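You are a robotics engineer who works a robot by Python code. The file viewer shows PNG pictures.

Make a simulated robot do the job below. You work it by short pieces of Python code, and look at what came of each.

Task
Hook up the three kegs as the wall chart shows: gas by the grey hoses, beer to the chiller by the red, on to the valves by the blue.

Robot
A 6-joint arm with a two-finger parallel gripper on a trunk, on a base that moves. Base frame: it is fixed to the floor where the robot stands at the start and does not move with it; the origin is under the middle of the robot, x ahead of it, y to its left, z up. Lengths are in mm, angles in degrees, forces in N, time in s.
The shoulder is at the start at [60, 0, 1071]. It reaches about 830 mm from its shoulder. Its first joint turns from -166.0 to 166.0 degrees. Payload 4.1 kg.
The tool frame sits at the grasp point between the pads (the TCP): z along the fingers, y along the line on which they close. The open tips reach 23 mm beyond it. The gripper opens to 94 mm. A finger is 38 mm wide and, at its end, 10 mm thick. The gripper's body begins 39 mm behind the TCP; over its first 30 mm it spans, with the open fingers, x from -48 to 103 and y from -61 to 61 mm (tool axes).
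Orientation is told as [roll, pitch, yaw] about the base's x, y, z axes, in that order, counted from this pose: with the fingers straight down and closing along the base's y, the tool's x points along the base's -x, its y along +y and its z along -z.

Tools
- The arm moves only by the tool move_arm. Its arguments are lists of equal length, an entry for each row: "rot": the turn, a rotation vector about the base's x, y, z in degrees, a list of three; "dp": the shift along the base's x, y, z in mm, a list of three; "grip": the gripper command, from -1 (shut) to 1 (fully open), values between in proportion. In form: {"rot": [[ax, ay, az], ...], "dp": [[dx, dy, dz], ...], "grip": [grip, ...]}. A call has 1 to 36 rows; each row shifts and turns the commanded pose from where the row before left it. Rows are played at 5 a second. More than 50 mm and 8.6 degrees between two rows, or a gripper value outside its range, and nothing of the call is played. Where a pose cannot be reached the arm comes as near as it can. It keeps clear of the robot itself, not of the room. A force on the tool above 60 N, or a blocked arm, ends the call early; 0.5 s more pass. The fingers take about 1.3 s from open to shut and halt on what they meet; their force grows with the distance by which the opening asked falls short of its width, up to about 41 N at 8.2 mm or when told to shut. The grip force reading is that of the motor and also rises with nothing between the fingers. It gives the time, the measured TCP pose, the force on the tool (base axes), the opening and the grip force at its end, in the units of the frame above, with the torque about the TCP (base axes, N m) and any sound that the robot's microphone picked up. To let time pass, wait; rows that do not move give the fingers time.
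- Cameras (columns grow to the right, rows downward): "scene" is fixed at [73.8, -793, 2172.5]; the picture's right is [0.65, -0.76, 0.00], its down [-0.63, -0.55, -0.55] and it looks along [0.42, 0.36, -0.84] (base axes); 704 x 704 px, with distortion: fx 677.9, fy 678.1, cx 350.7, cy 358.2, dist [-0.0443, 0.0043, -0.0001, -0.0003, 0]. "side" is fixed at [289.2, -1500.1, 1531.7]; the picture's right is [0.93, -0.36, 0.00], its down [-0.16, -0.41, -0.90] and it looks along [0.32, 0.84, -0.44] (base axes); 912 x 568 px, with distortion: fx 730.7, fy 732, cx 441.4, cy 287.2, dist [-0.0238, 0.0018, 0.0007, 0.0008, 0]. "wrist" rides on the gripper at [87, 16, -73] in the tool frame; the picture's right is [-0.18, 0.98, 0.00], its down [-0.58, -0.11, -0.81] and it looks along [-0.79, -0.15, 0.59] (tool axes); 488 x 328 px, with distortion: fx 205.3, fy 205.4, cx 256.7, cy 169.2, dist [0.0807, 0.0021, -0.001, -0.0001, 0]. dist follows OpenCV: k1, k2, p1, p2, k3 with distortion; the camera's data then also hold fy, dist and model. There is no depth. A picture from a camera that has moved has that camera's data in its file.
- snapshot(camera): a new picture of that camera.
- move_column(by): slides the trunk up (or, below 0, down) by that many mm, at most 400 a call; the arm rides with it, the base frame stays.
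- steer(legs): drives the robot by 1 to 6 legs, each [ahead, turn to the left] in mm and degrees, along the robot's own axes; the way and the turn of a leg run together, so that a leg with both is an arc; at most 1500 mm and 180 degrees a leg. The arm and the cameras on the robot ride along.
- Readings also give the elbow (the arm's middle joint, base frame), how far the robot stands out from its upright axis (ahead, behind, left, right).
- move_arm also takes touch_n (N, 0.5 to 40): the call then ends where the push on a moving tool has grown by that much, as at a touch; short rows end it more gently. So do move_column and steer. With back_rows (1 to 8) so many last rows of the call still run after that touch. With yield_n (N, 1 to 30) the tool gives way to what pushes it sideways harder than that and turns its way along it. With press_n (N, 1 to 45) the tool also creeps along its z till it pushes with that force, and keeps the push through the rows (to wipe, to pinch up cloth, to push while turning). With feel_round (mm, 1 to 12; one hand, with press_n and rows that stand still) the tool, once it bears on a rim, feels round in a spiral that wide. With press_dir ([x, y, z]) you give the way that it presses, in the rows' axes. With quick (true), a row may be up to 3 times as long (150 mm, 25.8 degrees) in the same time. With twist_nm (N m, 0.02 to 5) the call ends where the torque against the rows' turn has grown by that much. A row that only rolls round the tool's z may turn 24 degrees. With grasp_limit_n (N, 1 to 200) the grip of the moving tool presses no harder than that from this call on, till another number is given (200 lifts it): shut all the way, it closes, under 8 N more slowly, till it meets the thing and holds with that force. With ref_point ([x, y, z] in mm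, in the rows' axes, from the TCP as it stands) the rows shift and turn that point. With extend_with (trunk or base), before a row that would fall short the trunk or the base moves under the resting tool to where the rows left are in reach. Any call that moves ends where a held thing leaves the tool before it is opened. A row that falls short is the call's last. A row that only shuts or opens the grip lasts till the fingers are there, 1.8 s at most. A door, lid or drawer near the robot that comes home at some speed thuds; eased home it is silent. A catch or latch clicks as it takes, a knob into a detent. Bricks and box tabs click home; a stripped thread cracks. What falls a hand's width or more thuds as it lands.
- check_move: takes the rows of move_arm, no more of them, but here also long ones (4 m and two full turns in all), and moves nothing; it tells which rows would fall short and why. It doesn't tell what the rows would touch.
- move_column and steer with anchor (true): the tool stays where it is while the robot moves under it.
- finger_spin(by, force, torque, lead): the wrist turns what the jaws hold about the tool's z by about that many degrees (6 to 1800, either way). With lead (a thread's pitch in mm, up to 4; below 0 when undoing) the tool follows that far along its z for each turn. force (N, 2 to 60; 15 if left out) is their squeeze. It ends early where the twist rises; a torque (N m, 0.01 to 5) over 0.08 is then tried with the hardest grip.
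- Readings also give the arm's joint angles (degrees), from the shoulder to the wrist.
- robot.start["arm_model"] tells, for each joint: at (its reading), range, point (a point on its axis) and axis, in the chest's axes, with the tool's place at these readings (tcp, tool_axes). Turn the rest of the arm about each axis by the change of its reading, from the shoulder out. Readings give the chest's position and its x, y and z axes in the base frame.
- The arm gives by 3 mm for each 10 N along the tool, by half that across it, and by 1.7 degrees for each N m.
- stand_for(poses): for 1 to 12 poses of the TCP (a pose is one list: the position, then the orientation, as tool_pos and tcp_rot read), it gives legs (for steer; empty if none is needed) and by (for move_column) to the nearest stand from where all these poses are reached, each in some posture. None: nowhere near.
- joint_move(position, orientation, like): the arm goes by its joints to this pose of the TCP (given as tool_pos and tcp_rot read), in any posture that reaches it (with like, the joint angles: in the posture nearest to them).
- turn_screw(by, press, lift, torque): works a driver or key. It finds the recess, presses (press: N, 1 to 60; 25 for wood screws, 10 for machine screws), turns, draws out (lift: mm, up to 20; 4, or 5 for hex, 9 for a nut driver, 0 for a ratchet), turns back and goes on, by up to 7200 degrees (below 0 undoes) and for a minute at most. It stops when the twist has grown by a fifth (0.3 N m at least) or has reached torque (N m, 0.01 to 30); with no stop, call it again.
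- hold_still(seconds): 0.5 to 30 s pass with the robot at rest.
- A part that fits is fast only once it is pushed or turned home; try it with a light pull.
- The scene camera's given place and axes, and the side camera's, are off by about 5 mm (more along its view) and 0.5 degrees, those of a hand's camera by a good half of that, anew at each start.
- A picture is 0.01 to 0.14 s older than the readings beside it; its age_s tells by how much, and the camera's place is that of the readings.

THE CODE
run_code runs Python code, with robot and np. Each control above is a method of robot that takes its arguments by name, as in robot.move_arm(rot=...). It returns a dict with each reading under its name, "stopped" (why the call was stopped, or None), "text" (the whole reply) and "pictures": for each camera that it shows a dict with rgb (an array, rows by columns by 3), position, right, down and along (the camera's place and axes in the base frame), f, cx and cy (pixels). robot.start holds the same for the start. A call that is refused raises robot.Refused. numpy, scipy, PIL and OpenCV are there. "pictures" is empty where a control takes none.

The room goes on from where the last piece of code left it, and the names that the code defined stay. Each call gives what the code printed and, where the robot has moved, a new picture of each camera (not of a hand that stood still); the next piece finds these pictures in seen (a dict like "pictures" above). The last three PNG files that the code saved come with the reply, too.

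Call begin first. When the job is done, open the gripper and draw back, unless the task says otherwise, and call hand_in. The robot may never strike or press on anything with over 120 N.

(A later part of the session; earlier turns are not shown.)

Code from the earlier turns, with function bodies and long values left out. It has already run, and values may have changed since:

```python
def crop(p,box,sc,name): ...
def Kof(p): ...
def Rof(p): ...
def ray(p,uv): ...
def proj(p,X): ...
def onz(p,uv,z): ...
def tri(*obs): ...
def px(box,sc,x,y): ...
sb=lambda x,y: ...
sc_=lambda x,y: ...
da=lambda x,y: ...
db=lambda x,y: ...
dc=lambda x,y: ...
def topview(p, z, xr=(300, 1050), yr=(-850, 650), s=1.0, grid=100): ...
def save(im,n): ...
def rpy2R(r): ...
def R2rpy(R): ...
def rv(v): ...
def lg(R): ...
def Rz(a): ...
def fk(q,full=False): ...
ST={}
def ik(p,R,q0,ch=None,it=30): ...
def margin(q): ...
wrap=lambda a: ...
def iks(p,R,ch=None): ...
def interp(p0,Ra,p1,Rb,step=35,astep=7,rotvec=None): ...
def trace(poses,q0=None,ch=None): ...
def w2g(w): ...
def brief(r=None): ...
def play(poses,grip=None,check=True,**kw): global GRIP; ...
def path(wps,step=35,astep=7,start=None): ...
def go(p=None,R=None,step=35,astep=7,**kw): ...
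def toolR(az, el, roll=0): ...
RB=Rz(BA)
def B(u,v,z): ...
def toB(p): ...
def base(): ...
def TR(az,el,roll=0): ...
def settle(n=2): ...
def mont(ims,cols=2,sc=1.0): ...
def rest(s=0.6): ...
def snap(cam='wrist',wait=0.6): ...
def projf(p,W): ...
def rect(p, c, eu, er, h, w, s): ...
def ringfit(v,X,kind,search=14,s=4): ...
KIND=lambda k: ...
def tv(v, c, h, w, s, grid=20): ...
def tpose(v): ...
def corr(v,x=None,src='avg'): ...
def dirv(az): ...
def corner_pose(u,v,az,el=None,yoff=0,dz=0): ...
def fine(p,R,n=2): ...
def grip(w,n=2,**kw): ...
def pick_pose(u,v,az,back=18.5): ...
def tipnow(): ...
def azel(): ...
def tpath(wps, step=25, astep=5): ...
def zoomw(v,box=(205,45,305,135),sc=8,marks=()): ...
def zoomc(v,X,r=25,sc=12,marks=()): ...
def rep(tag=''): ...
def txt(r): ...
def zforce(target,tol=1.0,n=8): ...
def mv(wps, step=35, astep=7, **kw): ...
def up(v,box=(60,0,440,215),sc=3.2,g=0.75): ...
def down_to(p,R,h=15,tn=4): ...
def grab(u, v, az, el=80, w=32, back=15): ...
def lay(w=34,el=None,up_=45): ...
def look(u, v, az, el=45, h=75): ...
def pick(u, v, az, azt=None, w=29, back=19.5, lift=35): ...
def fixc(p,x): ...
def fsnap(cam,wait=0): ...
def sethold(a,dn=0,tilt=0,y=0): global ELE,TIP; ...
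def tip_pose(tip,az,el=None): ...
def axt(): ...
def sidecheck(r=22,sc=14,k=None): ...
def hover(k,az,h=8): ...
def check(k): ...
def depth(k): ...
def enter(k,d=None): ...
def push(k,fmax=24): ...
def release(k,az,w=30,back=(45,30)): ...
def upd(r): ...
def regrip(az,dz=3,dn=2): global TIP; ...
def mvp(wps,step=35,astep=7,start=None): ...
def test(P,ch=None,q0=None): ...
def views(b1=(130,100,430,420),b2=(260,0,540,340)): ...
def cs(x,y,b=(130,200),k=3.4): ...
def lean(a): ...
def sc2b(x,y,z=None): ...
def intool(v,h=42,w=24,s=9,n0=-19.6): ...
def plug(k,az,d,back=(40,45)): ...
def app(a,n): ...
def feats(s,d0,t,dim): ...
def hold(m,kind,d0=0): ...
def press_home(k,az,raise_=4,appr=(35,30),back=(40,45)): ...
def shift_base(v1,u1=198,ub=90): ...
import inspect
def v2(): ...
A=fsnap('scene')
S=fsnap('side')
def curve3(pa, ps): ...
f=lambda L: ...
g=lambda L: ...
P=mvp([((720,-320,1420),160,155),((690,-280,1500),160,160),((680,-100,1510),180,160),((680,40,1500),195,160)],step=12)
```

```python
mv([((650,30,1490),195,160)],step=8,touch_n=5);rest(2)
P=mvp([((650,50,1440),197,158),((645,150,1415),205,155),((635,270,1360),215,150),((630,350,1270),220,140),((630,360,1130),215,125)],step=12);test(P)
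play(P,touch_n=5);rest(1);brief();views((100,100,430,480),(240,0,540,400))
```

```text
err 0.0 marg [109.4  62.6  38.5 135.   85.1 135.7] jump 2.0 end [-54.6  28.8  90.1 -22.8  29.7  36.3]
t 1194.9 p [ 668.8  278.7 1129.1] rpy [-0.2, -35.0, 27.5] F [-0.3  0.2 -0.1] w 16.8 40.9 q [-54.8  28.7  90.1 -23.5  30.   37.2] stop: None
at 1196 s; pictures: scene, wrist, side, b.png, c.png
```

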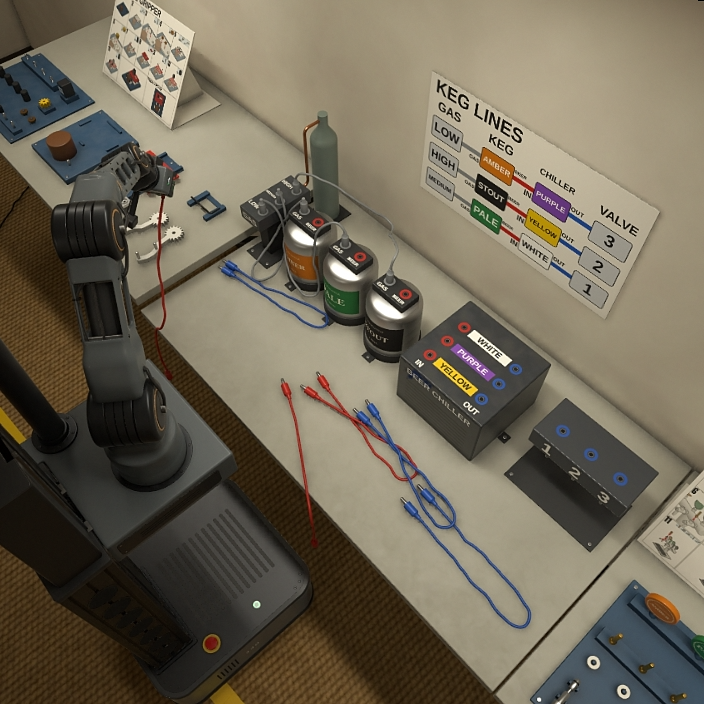

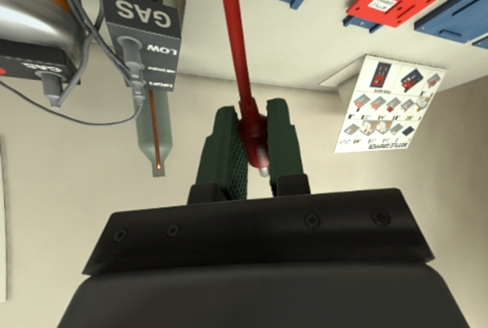

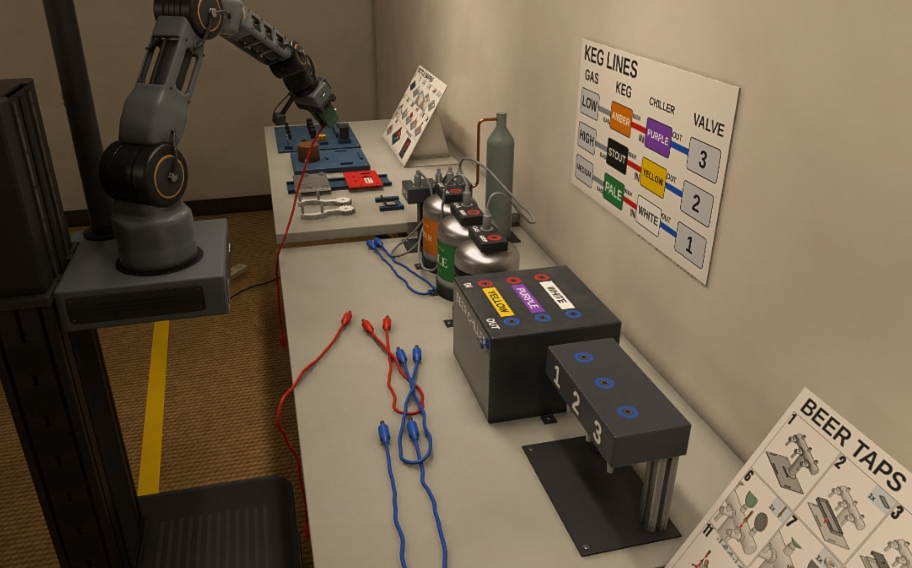

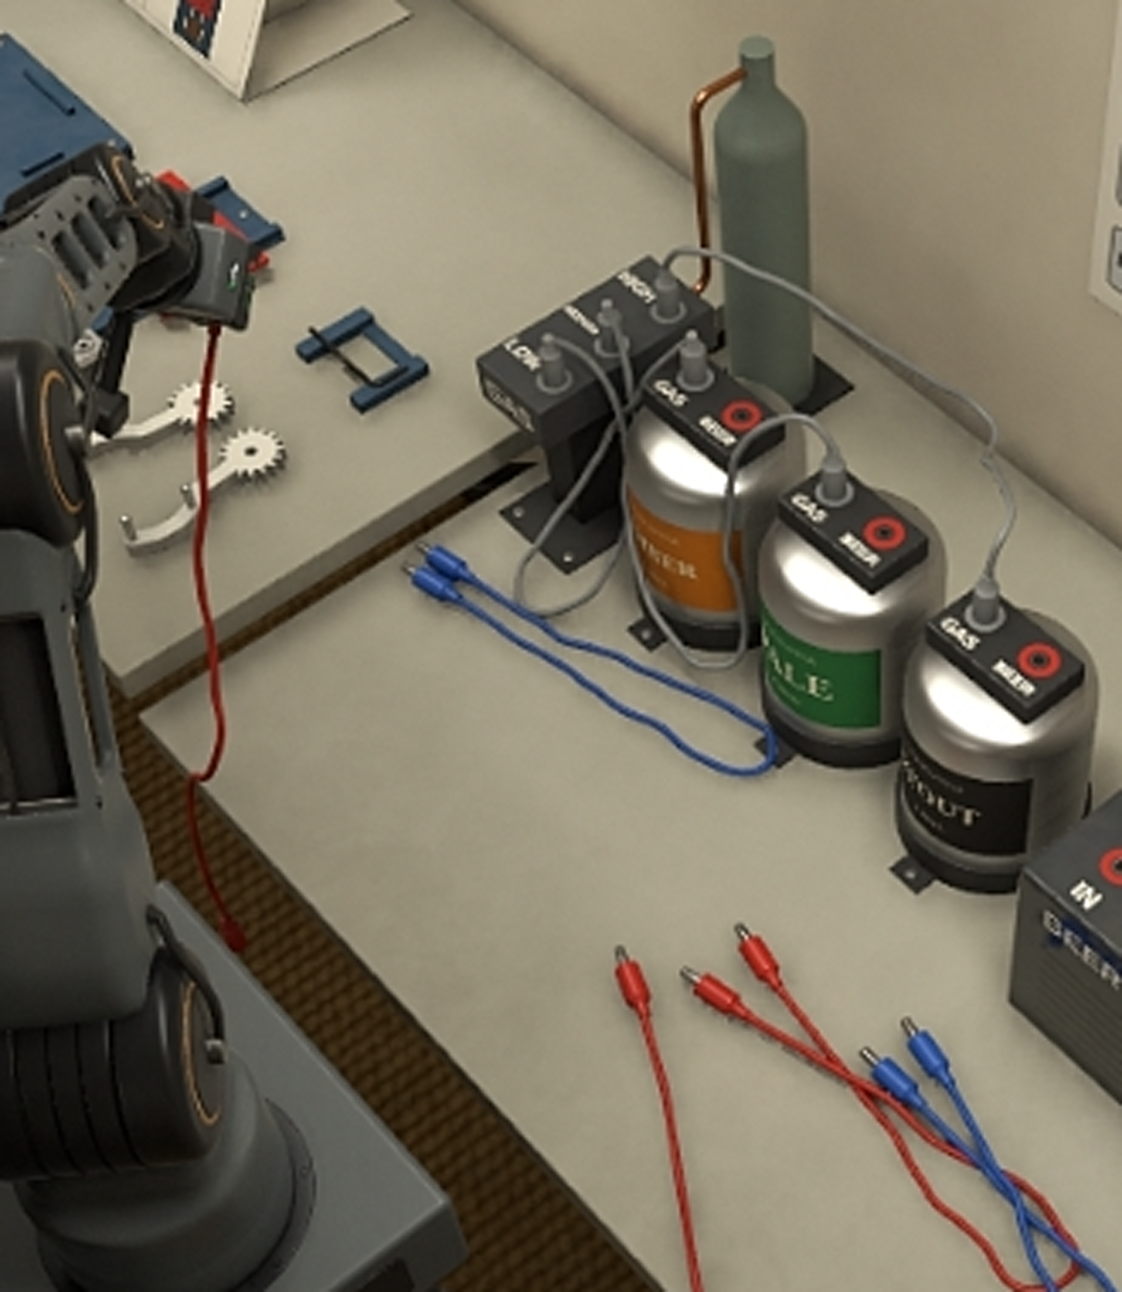

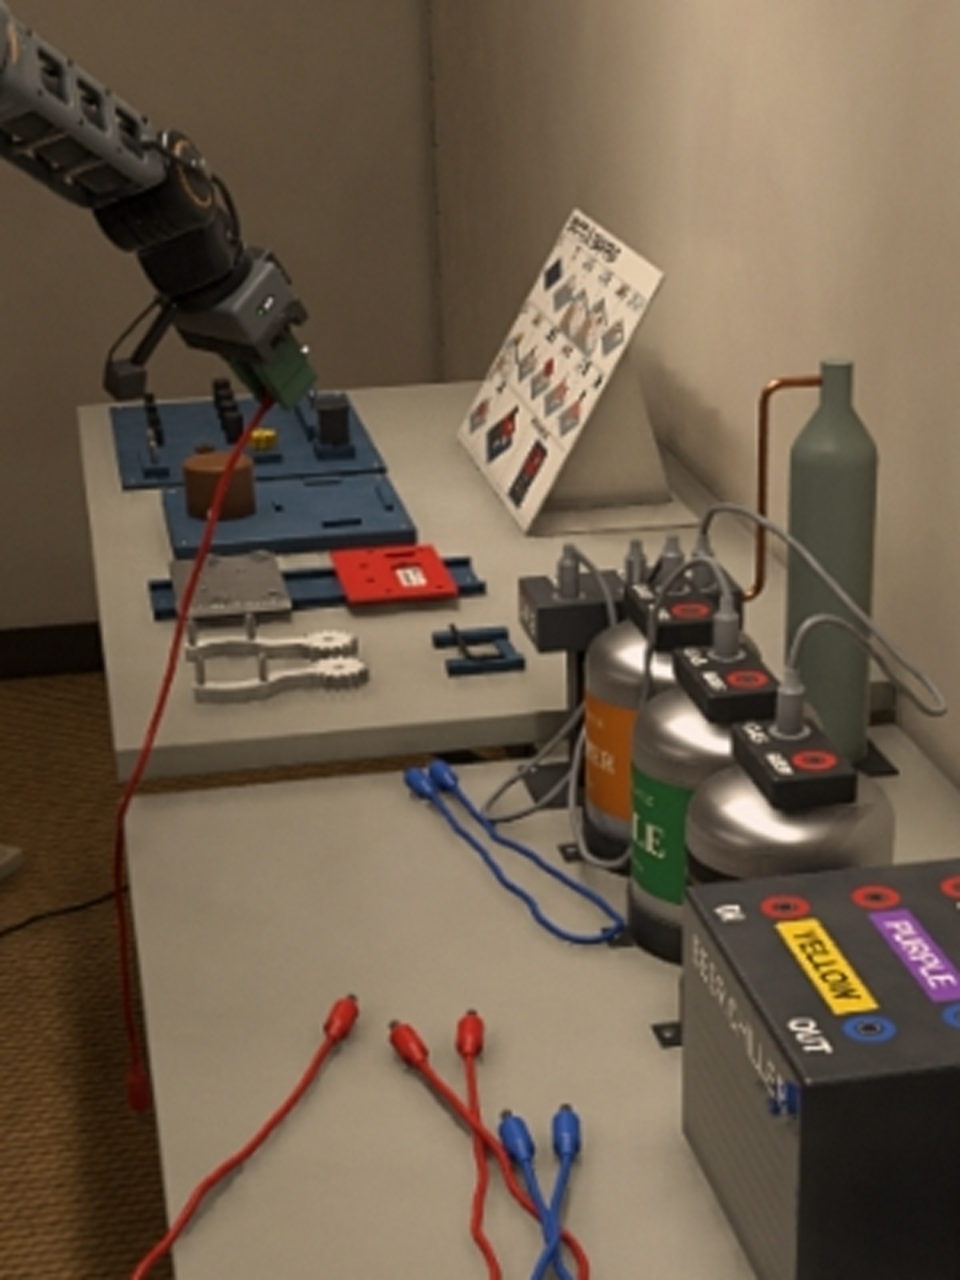

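```python
P=mvp([((690,280,1130),190,118),((720,130,1080),160,105),((725,30,960),135,95),((715,15,860),128,90)],step=10);test(P)
play(P,touch_n=5);rest(1);brief();views((100,200,400,480),(240,150,500,450))
```

```text
err 0.0 marg [110.   65.4  47.7 139.2  66.8 104.2] jump 2.0 end [-14.4  52.6  97.5  -0.   30.   66.3]
t 1218.7 p [711.2 -71.8 860.9] rpy [0.6, -0.2, -58.9] F [-0.3 -0.4  0.3] w 16.8 41.1 q [-14.5  52.2  97.9   0.3  29.4  65.9] stop: None
at 1221 s; pictures: scene, wrist, side, b.png, c.png
```

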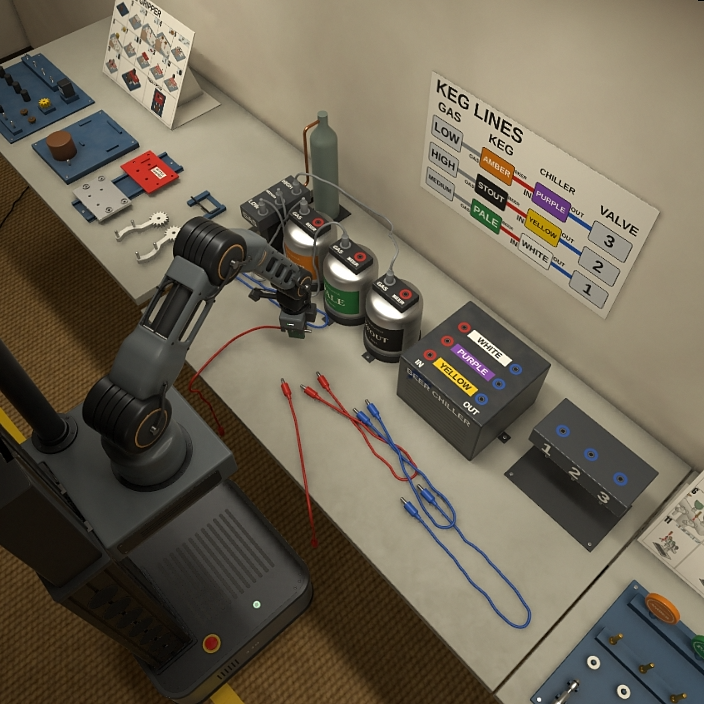

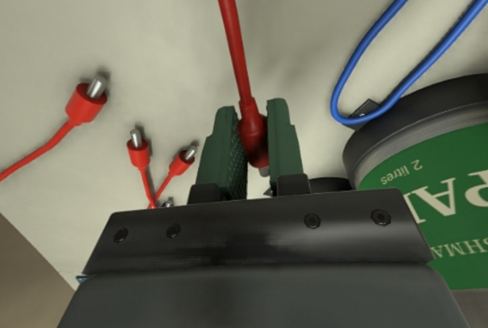

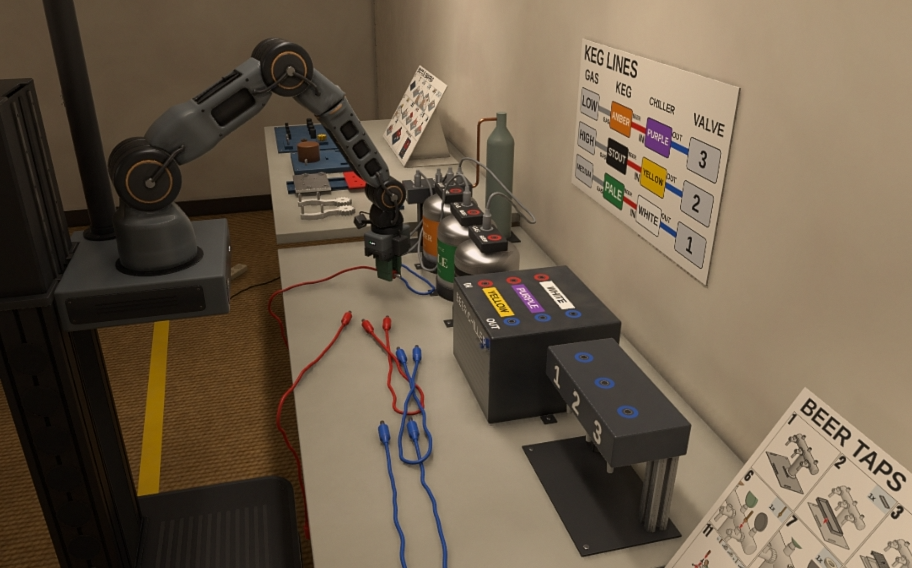

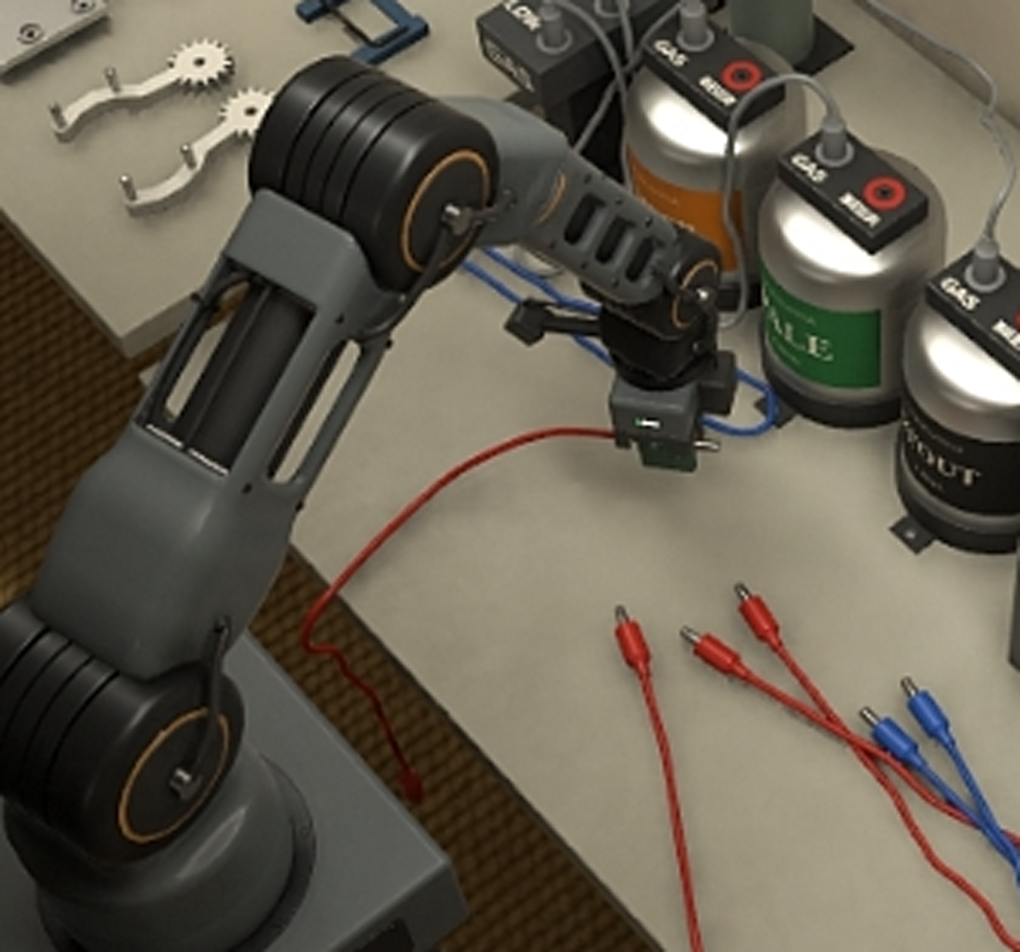

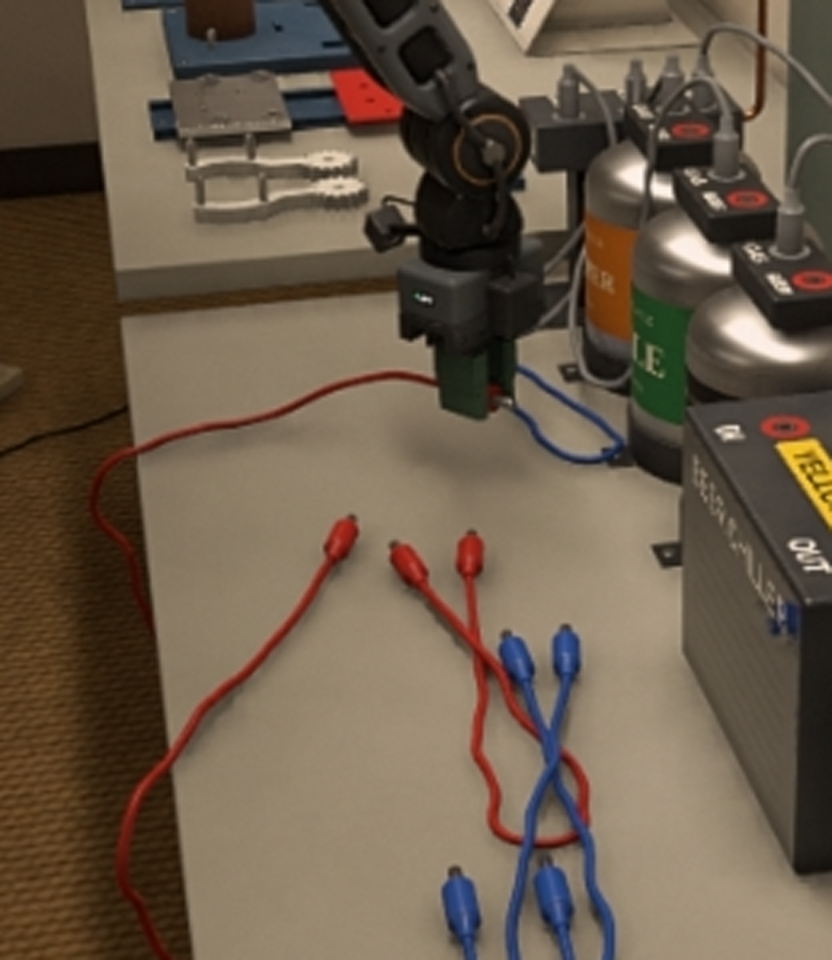

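```python
P=mvp([((700,60,1000),150,105),((660,80,1200),185,135),((600,90,1400),200,165),((600,80,1500),200,175)],step=15);test(P)
play(P,touch_n=5);rest(2);brief()
P=mvp([((690,50,1500),200,178)],step=8);play(P,touch_n=5);rest(3)
views((100,100,430,480),(240,0,540,400))
def Rdir(x,z):
    x=np.array(x,float);x/=np.linalg.norm(x);z=np.array(z,float);z-=x*(z@x);z/=np.linalg.norm(z);return np.c_[B(*x),B(*np.cross(z,x)),B(*z)]
def dvec(az,el): return np.array([np.cos(np.radians(az))*np.cos(np.radians(el)),np.sin(np.radians(az))*np.cos(np.radians(el)),-np.sin(np.radians(el))])
W=[(B(680,80,1440),Rdir(dvec(310,85),dvec(30,0))),(B(630,170,1405),Rdir(dvec(310,72),dvec(40,5))),(B(580,270,1330),Rdir(dvec(310,62),dvec(45,10))),(B(570,320,1200),Rdir(dvec(310,62),dvec(45,15))),(B(570,320,1100),Rdir(dvec(310,70),dvec(45,15)))]
test(path(W,12,3))
```

```text
err 0.0 marg [127.5  55.   20.8 105.8  80.4  98.8] jump 3.0 end [-34.8 -28.8 112.2 -51.9  18.7  51.7]
t 1254.3 p [ 604.5    5.2 1501. ] rpy [0.6, -84.6, 11.9] F [ 0.5  0.2 -1.1] w 16.8 40.9 q [-35.4 -28.7 111.5 -51.6  20.   51.4] stop: None
err 0.0 marg [108.1  66.6  18.3 -23.4  51.3 -40.8] jump 39.0 end [ -55.9   28.7  128.2  187.3   63.7 -202.6]
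at 1262 s; pictures: scene, wrist, side, b.png, c.png
```

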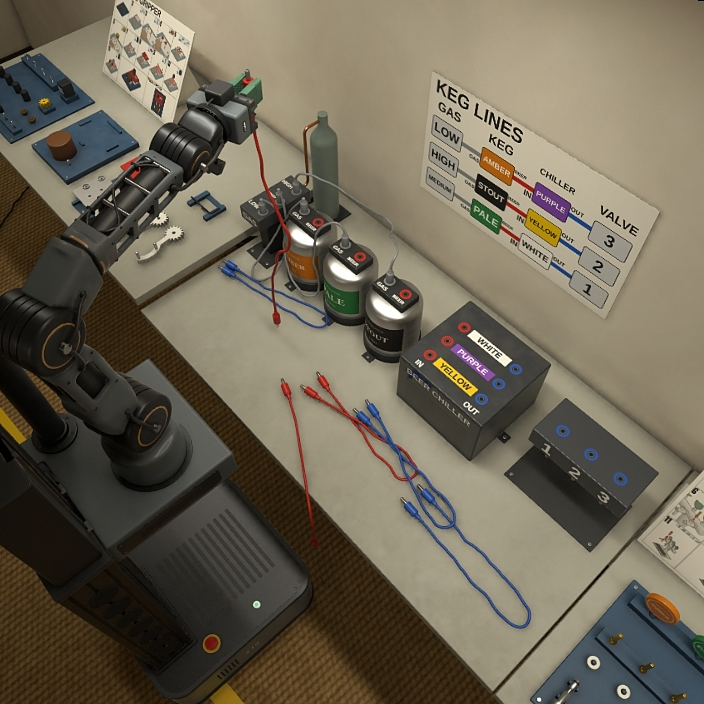

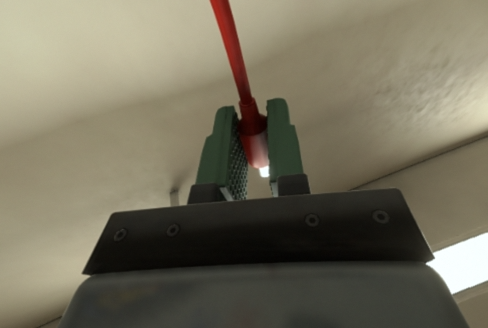

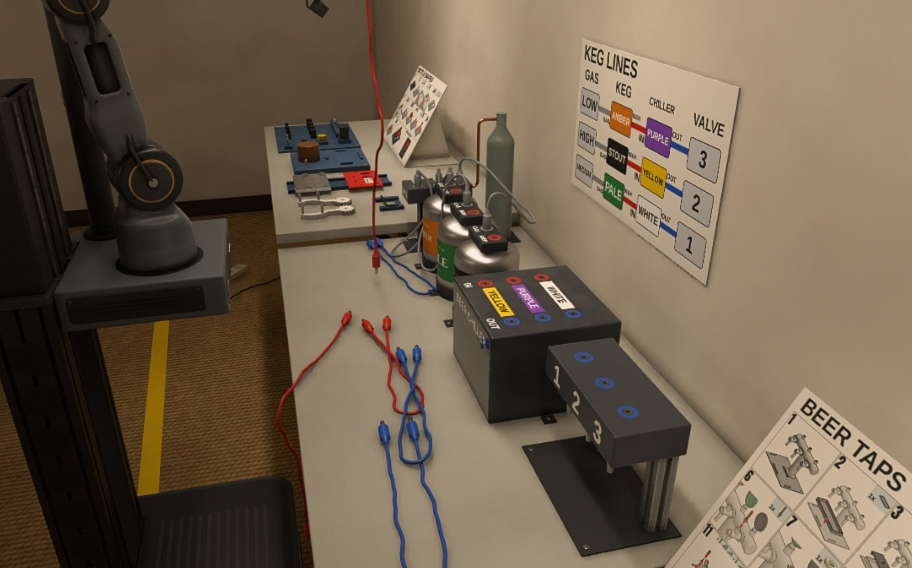

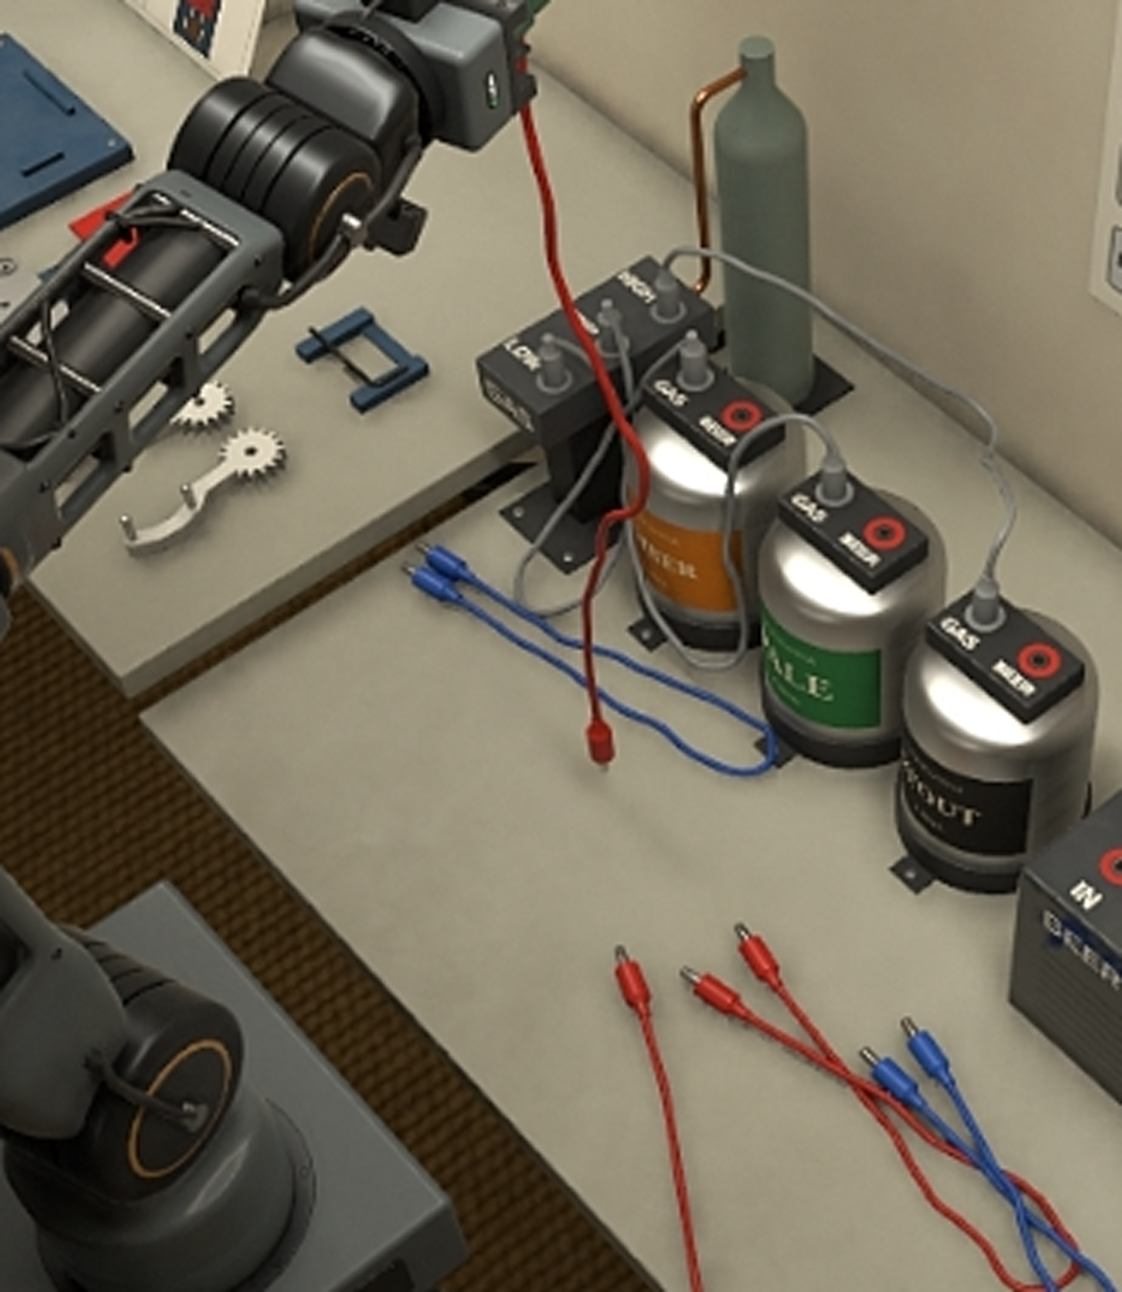

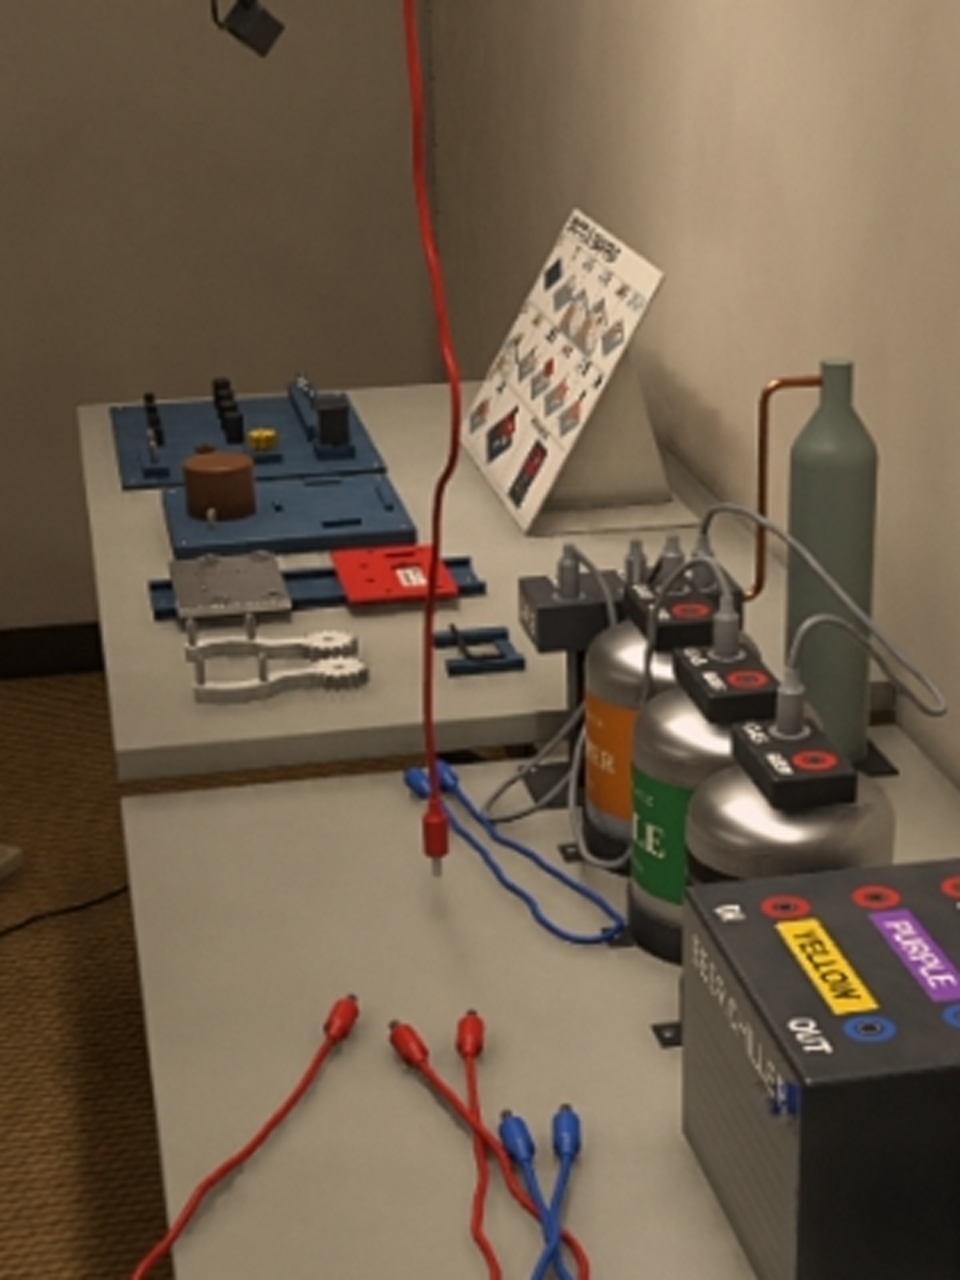

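```python
P=mvp([((690,170,1500),185,178),((690,280,1495),160,180)],step=12,astep=3);test(P)
play(P,touch_n=5);rest(3)
P=mvp([((680,270,1440),160,180),((650,215,1405),158,180),((625,130,1345),155,180)],step=10);test(P)
play(P,touch_n=5);rest(1);brief()
views((100,100,430,480),(240,0,540,400))
```

```text
err 0.0 marg [104.8  67.6  42.4  75.9  35.7  85.1] jump 26.0 end [-59.2  30.3  49.7 -88.1  79.3  79.8]
Traceback (most recent call last):
  File "code113", line 3, in <module>
    play(P,touch_n=5);rest(3)
    ~~~~^^^^^^^^^^^^^
  File "code5", line 66, in play
    if E.max()>2 or m.min()<1 or jump>45: raise RuntimeError('path bad: err %.1f margins %s jump %.0f end %s'%(E.max(),m,jump,Q[-1]))
                                          ^^^^^^^^^^^^^^^^^^^^^^^^^^^^^^^^^^^^^^^^^^^^^^^^^^^^^^^^^^^^^^^^^^^^^^^^^^^^^^^^^^^^^^^^^^^
RuntimeError: path bad: err 0.0 margins [104.8  67.6  42.4  75.9  35.7  85.1] jump 51 end [-59.2  30.3  49.7 -88.1  79.3  79.8]
at 1262 s; pictures: none, as the robot has not moved
```

```python
P=mvp([((690,55,1498),200,165),((690,170,1495),185,165),((690,280,1495),160,180)],step=12,astep=2);test(P)
play(P,touch_n=5);rest(3)
P=mvp([((680,270,1440),160,180),((650,215,1405),158,180),((625,130,1345),155,180)],step=10);test(P)
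play(P,touch_n=5);rest(1);brief()
views((100,100,430,480),(240,0,540,400))
```

```text
err 0.0 marg [104.8  67.2  42.9  75.9  35.7  90.7] jump 11.0 end [-59.2  30.3  49.7 -88.1  79.3  79.8]
err 203.9 marg [ 104.4   50.4    8.5 -289.9  -41.7   44.4] jump 30.0 end [ -56.3    2.4  113.6 -453.9   82.1  116.2]
Traceback (most recent call last):
  File "code114", line 5, in <module>
    play(P,touch_n=5);rest(1);brief()
    ~~~~^^^^^^^^^^^^^
  File "code5", line 66, in play
    if E.max()>2 or m.min()<1 or jump>45: raise RuntimeError('path bad: err %.1f margins %s jump %.0f end %s'%(E.max(),m,jump,Q[-1]))
                                          ^^^^^^^^^^^^^^^^^^^^^^^^^^^^^^^^^^^^^^^^^^^^^^^^^^^^^^^^^^^^^^^^^^^^^^^^^^^^^^^^^^^^^^^^^^^
RuntimeError: path bad: err 203.9 margins [ 104.4   50.4    8.5 -289.9  -41.7   44.4] jump 30 end [ -56.3    2.4  113.6 -453.9   82.1  116.2]
at 1276 s; pictures: scene, wrist, side
```

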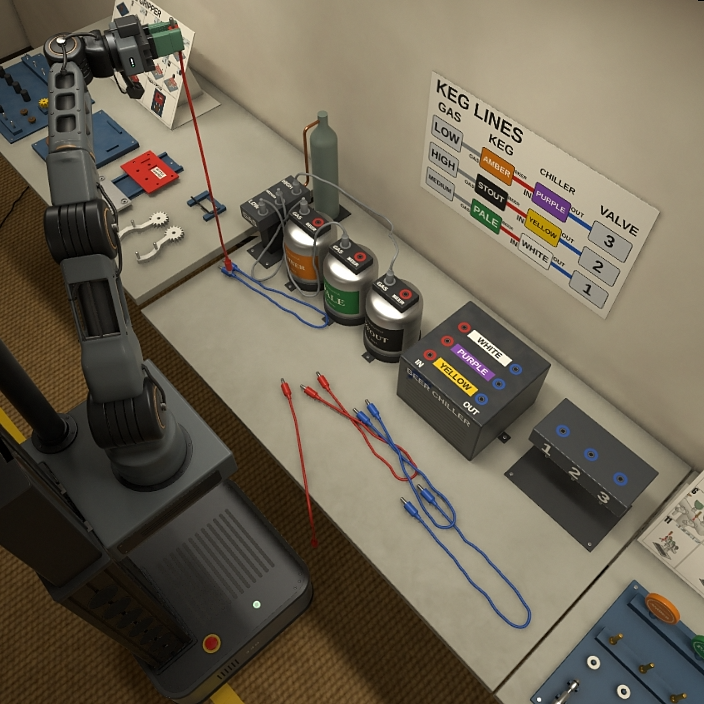

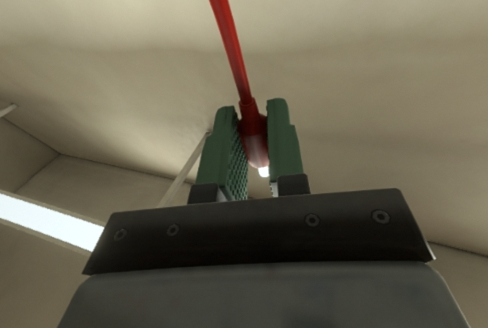

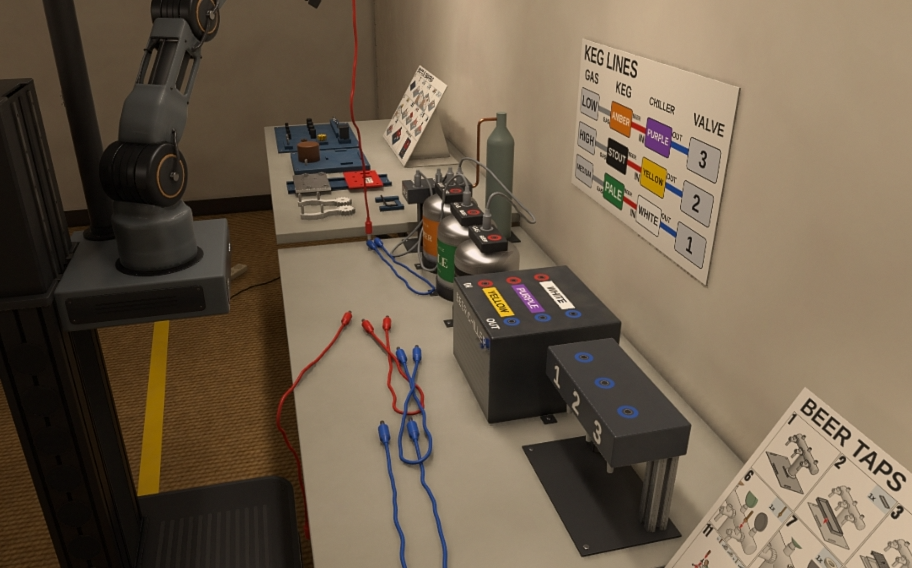

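```python
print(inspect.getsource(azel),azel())
P=mvp([((675,272,1480),172,179),((668,262,1440),172,179),((650,210,1405),172,179),((630,130,1345),172,179)],step=10,astep=3,start=(toB(ST['p']),160,180));test(P)
play(P,touch_n=5);rest(1);brief()
views((100,100,430,480),(240,0,540,400))
```

```text
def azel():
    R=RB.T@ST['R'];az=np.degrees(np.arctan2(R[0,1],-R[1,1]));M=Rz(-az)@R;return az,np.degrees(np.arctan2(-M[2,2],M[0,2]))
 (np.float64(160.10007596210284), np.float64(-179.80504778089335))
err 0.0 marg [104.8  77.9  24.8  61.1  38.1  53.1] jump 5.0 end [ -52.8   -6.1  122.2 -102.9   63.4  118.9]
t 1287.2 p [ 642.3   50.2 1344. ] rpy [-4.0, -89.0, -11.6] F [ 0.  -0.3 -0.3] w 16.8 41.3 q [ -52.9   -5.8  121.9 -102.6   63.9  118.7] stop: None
at 1288 s; pictures: scene, wrist, side, b.png, c.png
```

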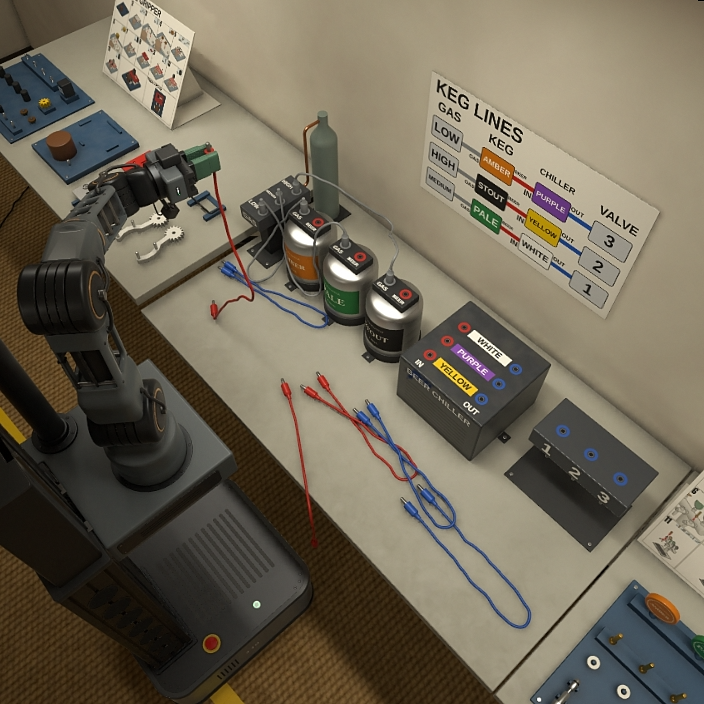

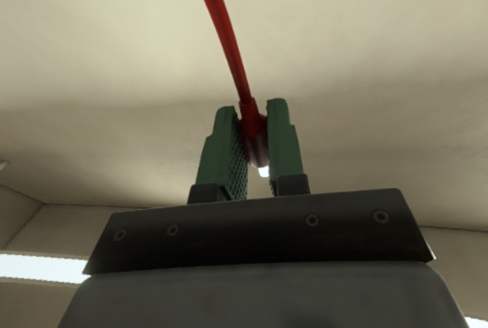

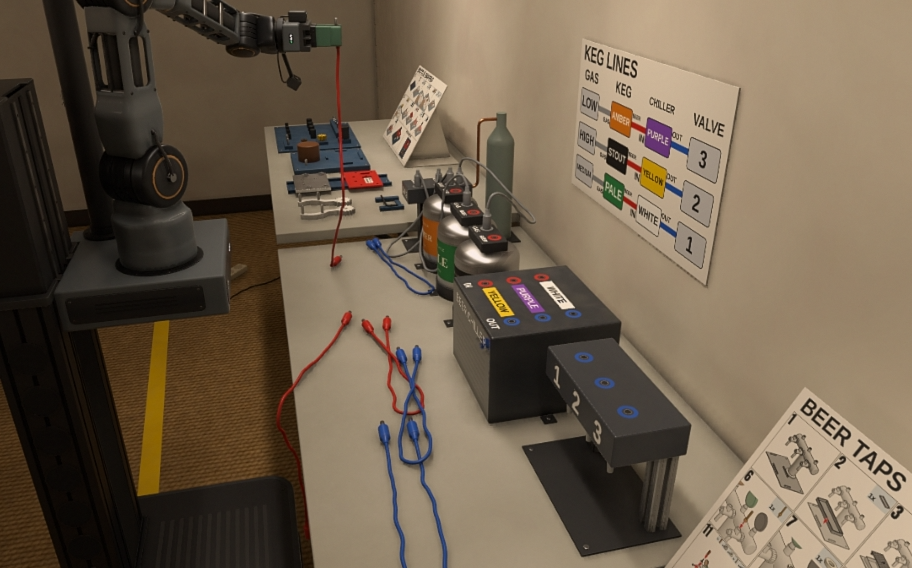

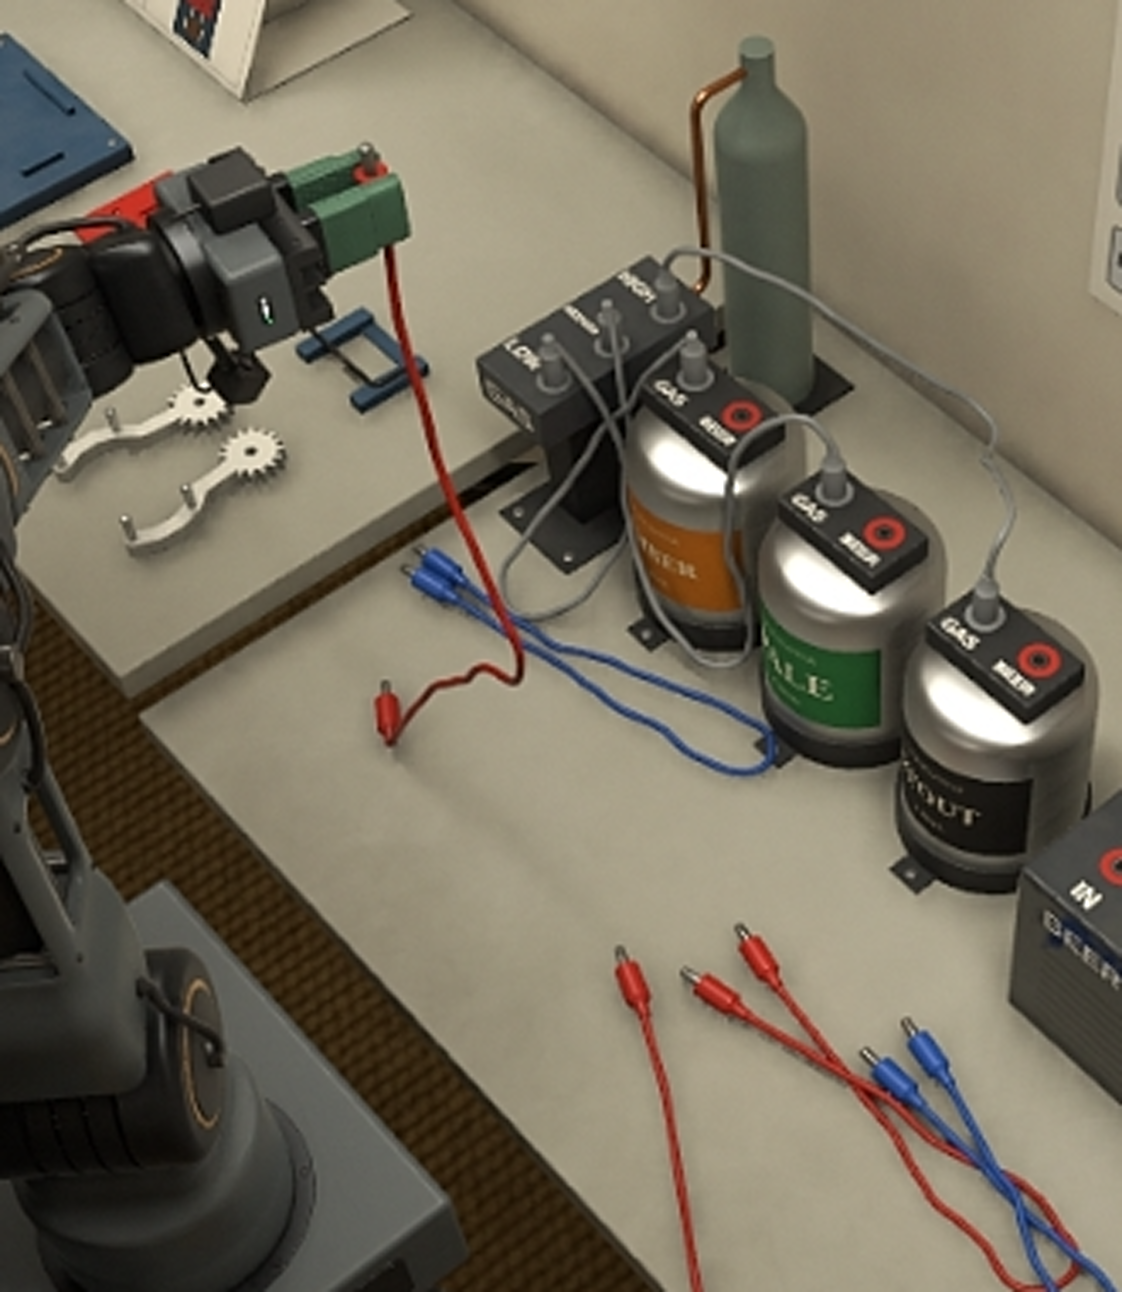

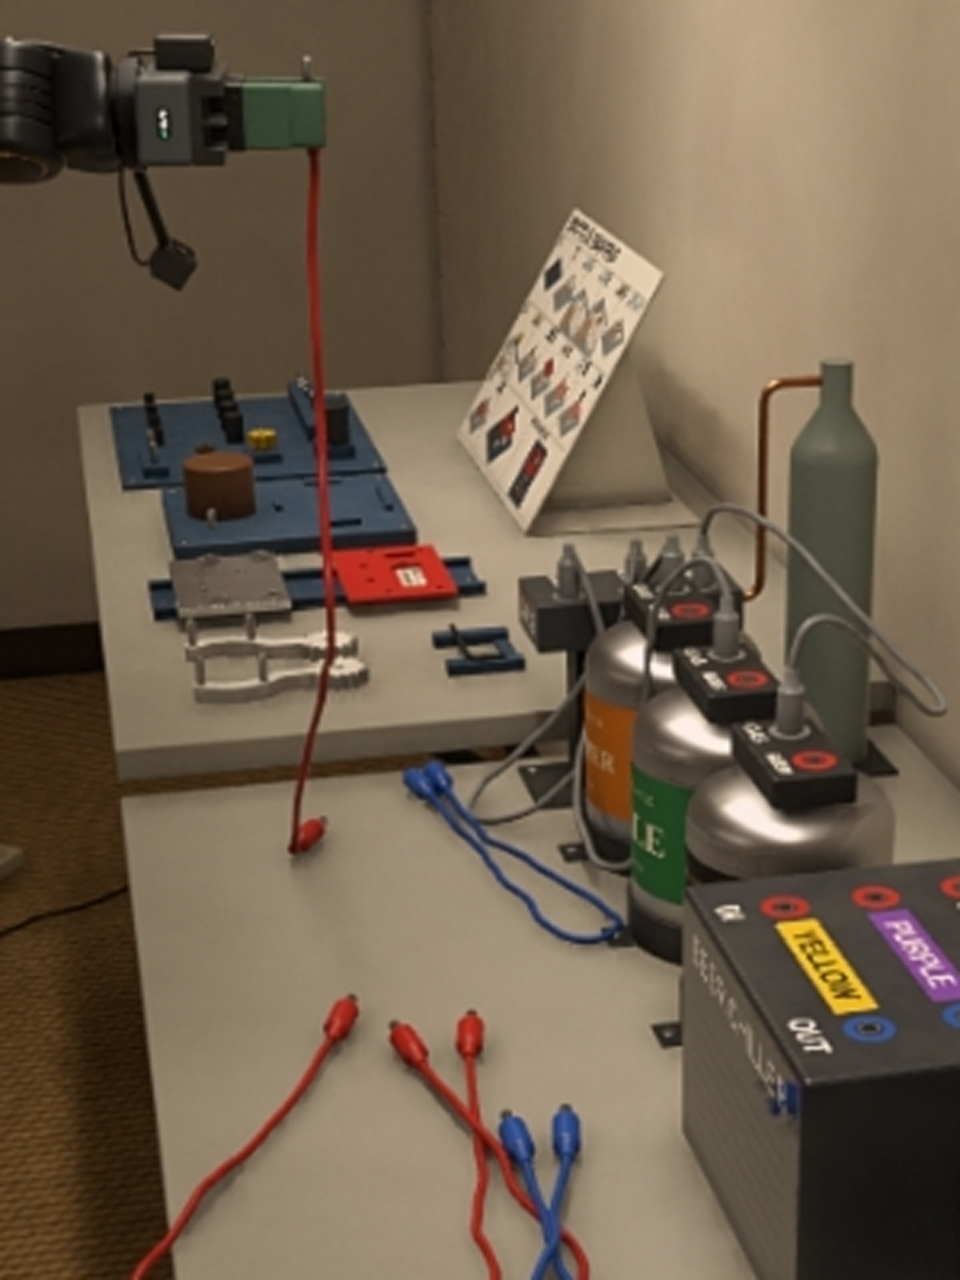

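```python
def azel():
    R=RB.T@ST['R'];az=np.degrees(np.arctan2(R[0,1],-R[1,1]));M=Rz(-az)@R;e=np.degrees(np.arctan2(-M[2,2],M[0,2]));return az,(e+90)%360-90
P=mvp([((655,90,1260),168,179),((670,80,1160),168,178),((675,95,1100),168,172)],step=10,astep=3);test(P)
play(P,touch_n=5);rest(1);brief()
views((100,150,430,480),(240,100,540,400))
```

```text
err 0.0 marg [112.1  78.6  13.3  43.3  43.7  13.3] jump 2.0 end [ -43.7   25.1  130.6 -119.    69.1  158.7]
t 1299.7 p [ 682.3    9.  1100.7] rpy [-1.1, -82.4, -17.9] F [0.1 0.5 0. ] w 16.8 41.2 q [ -43.8   25.   130.8 -119.1   69.6  158.7] stop: None
at 1300 s; pictures: scene, wrist, side, b.png, c.png
```

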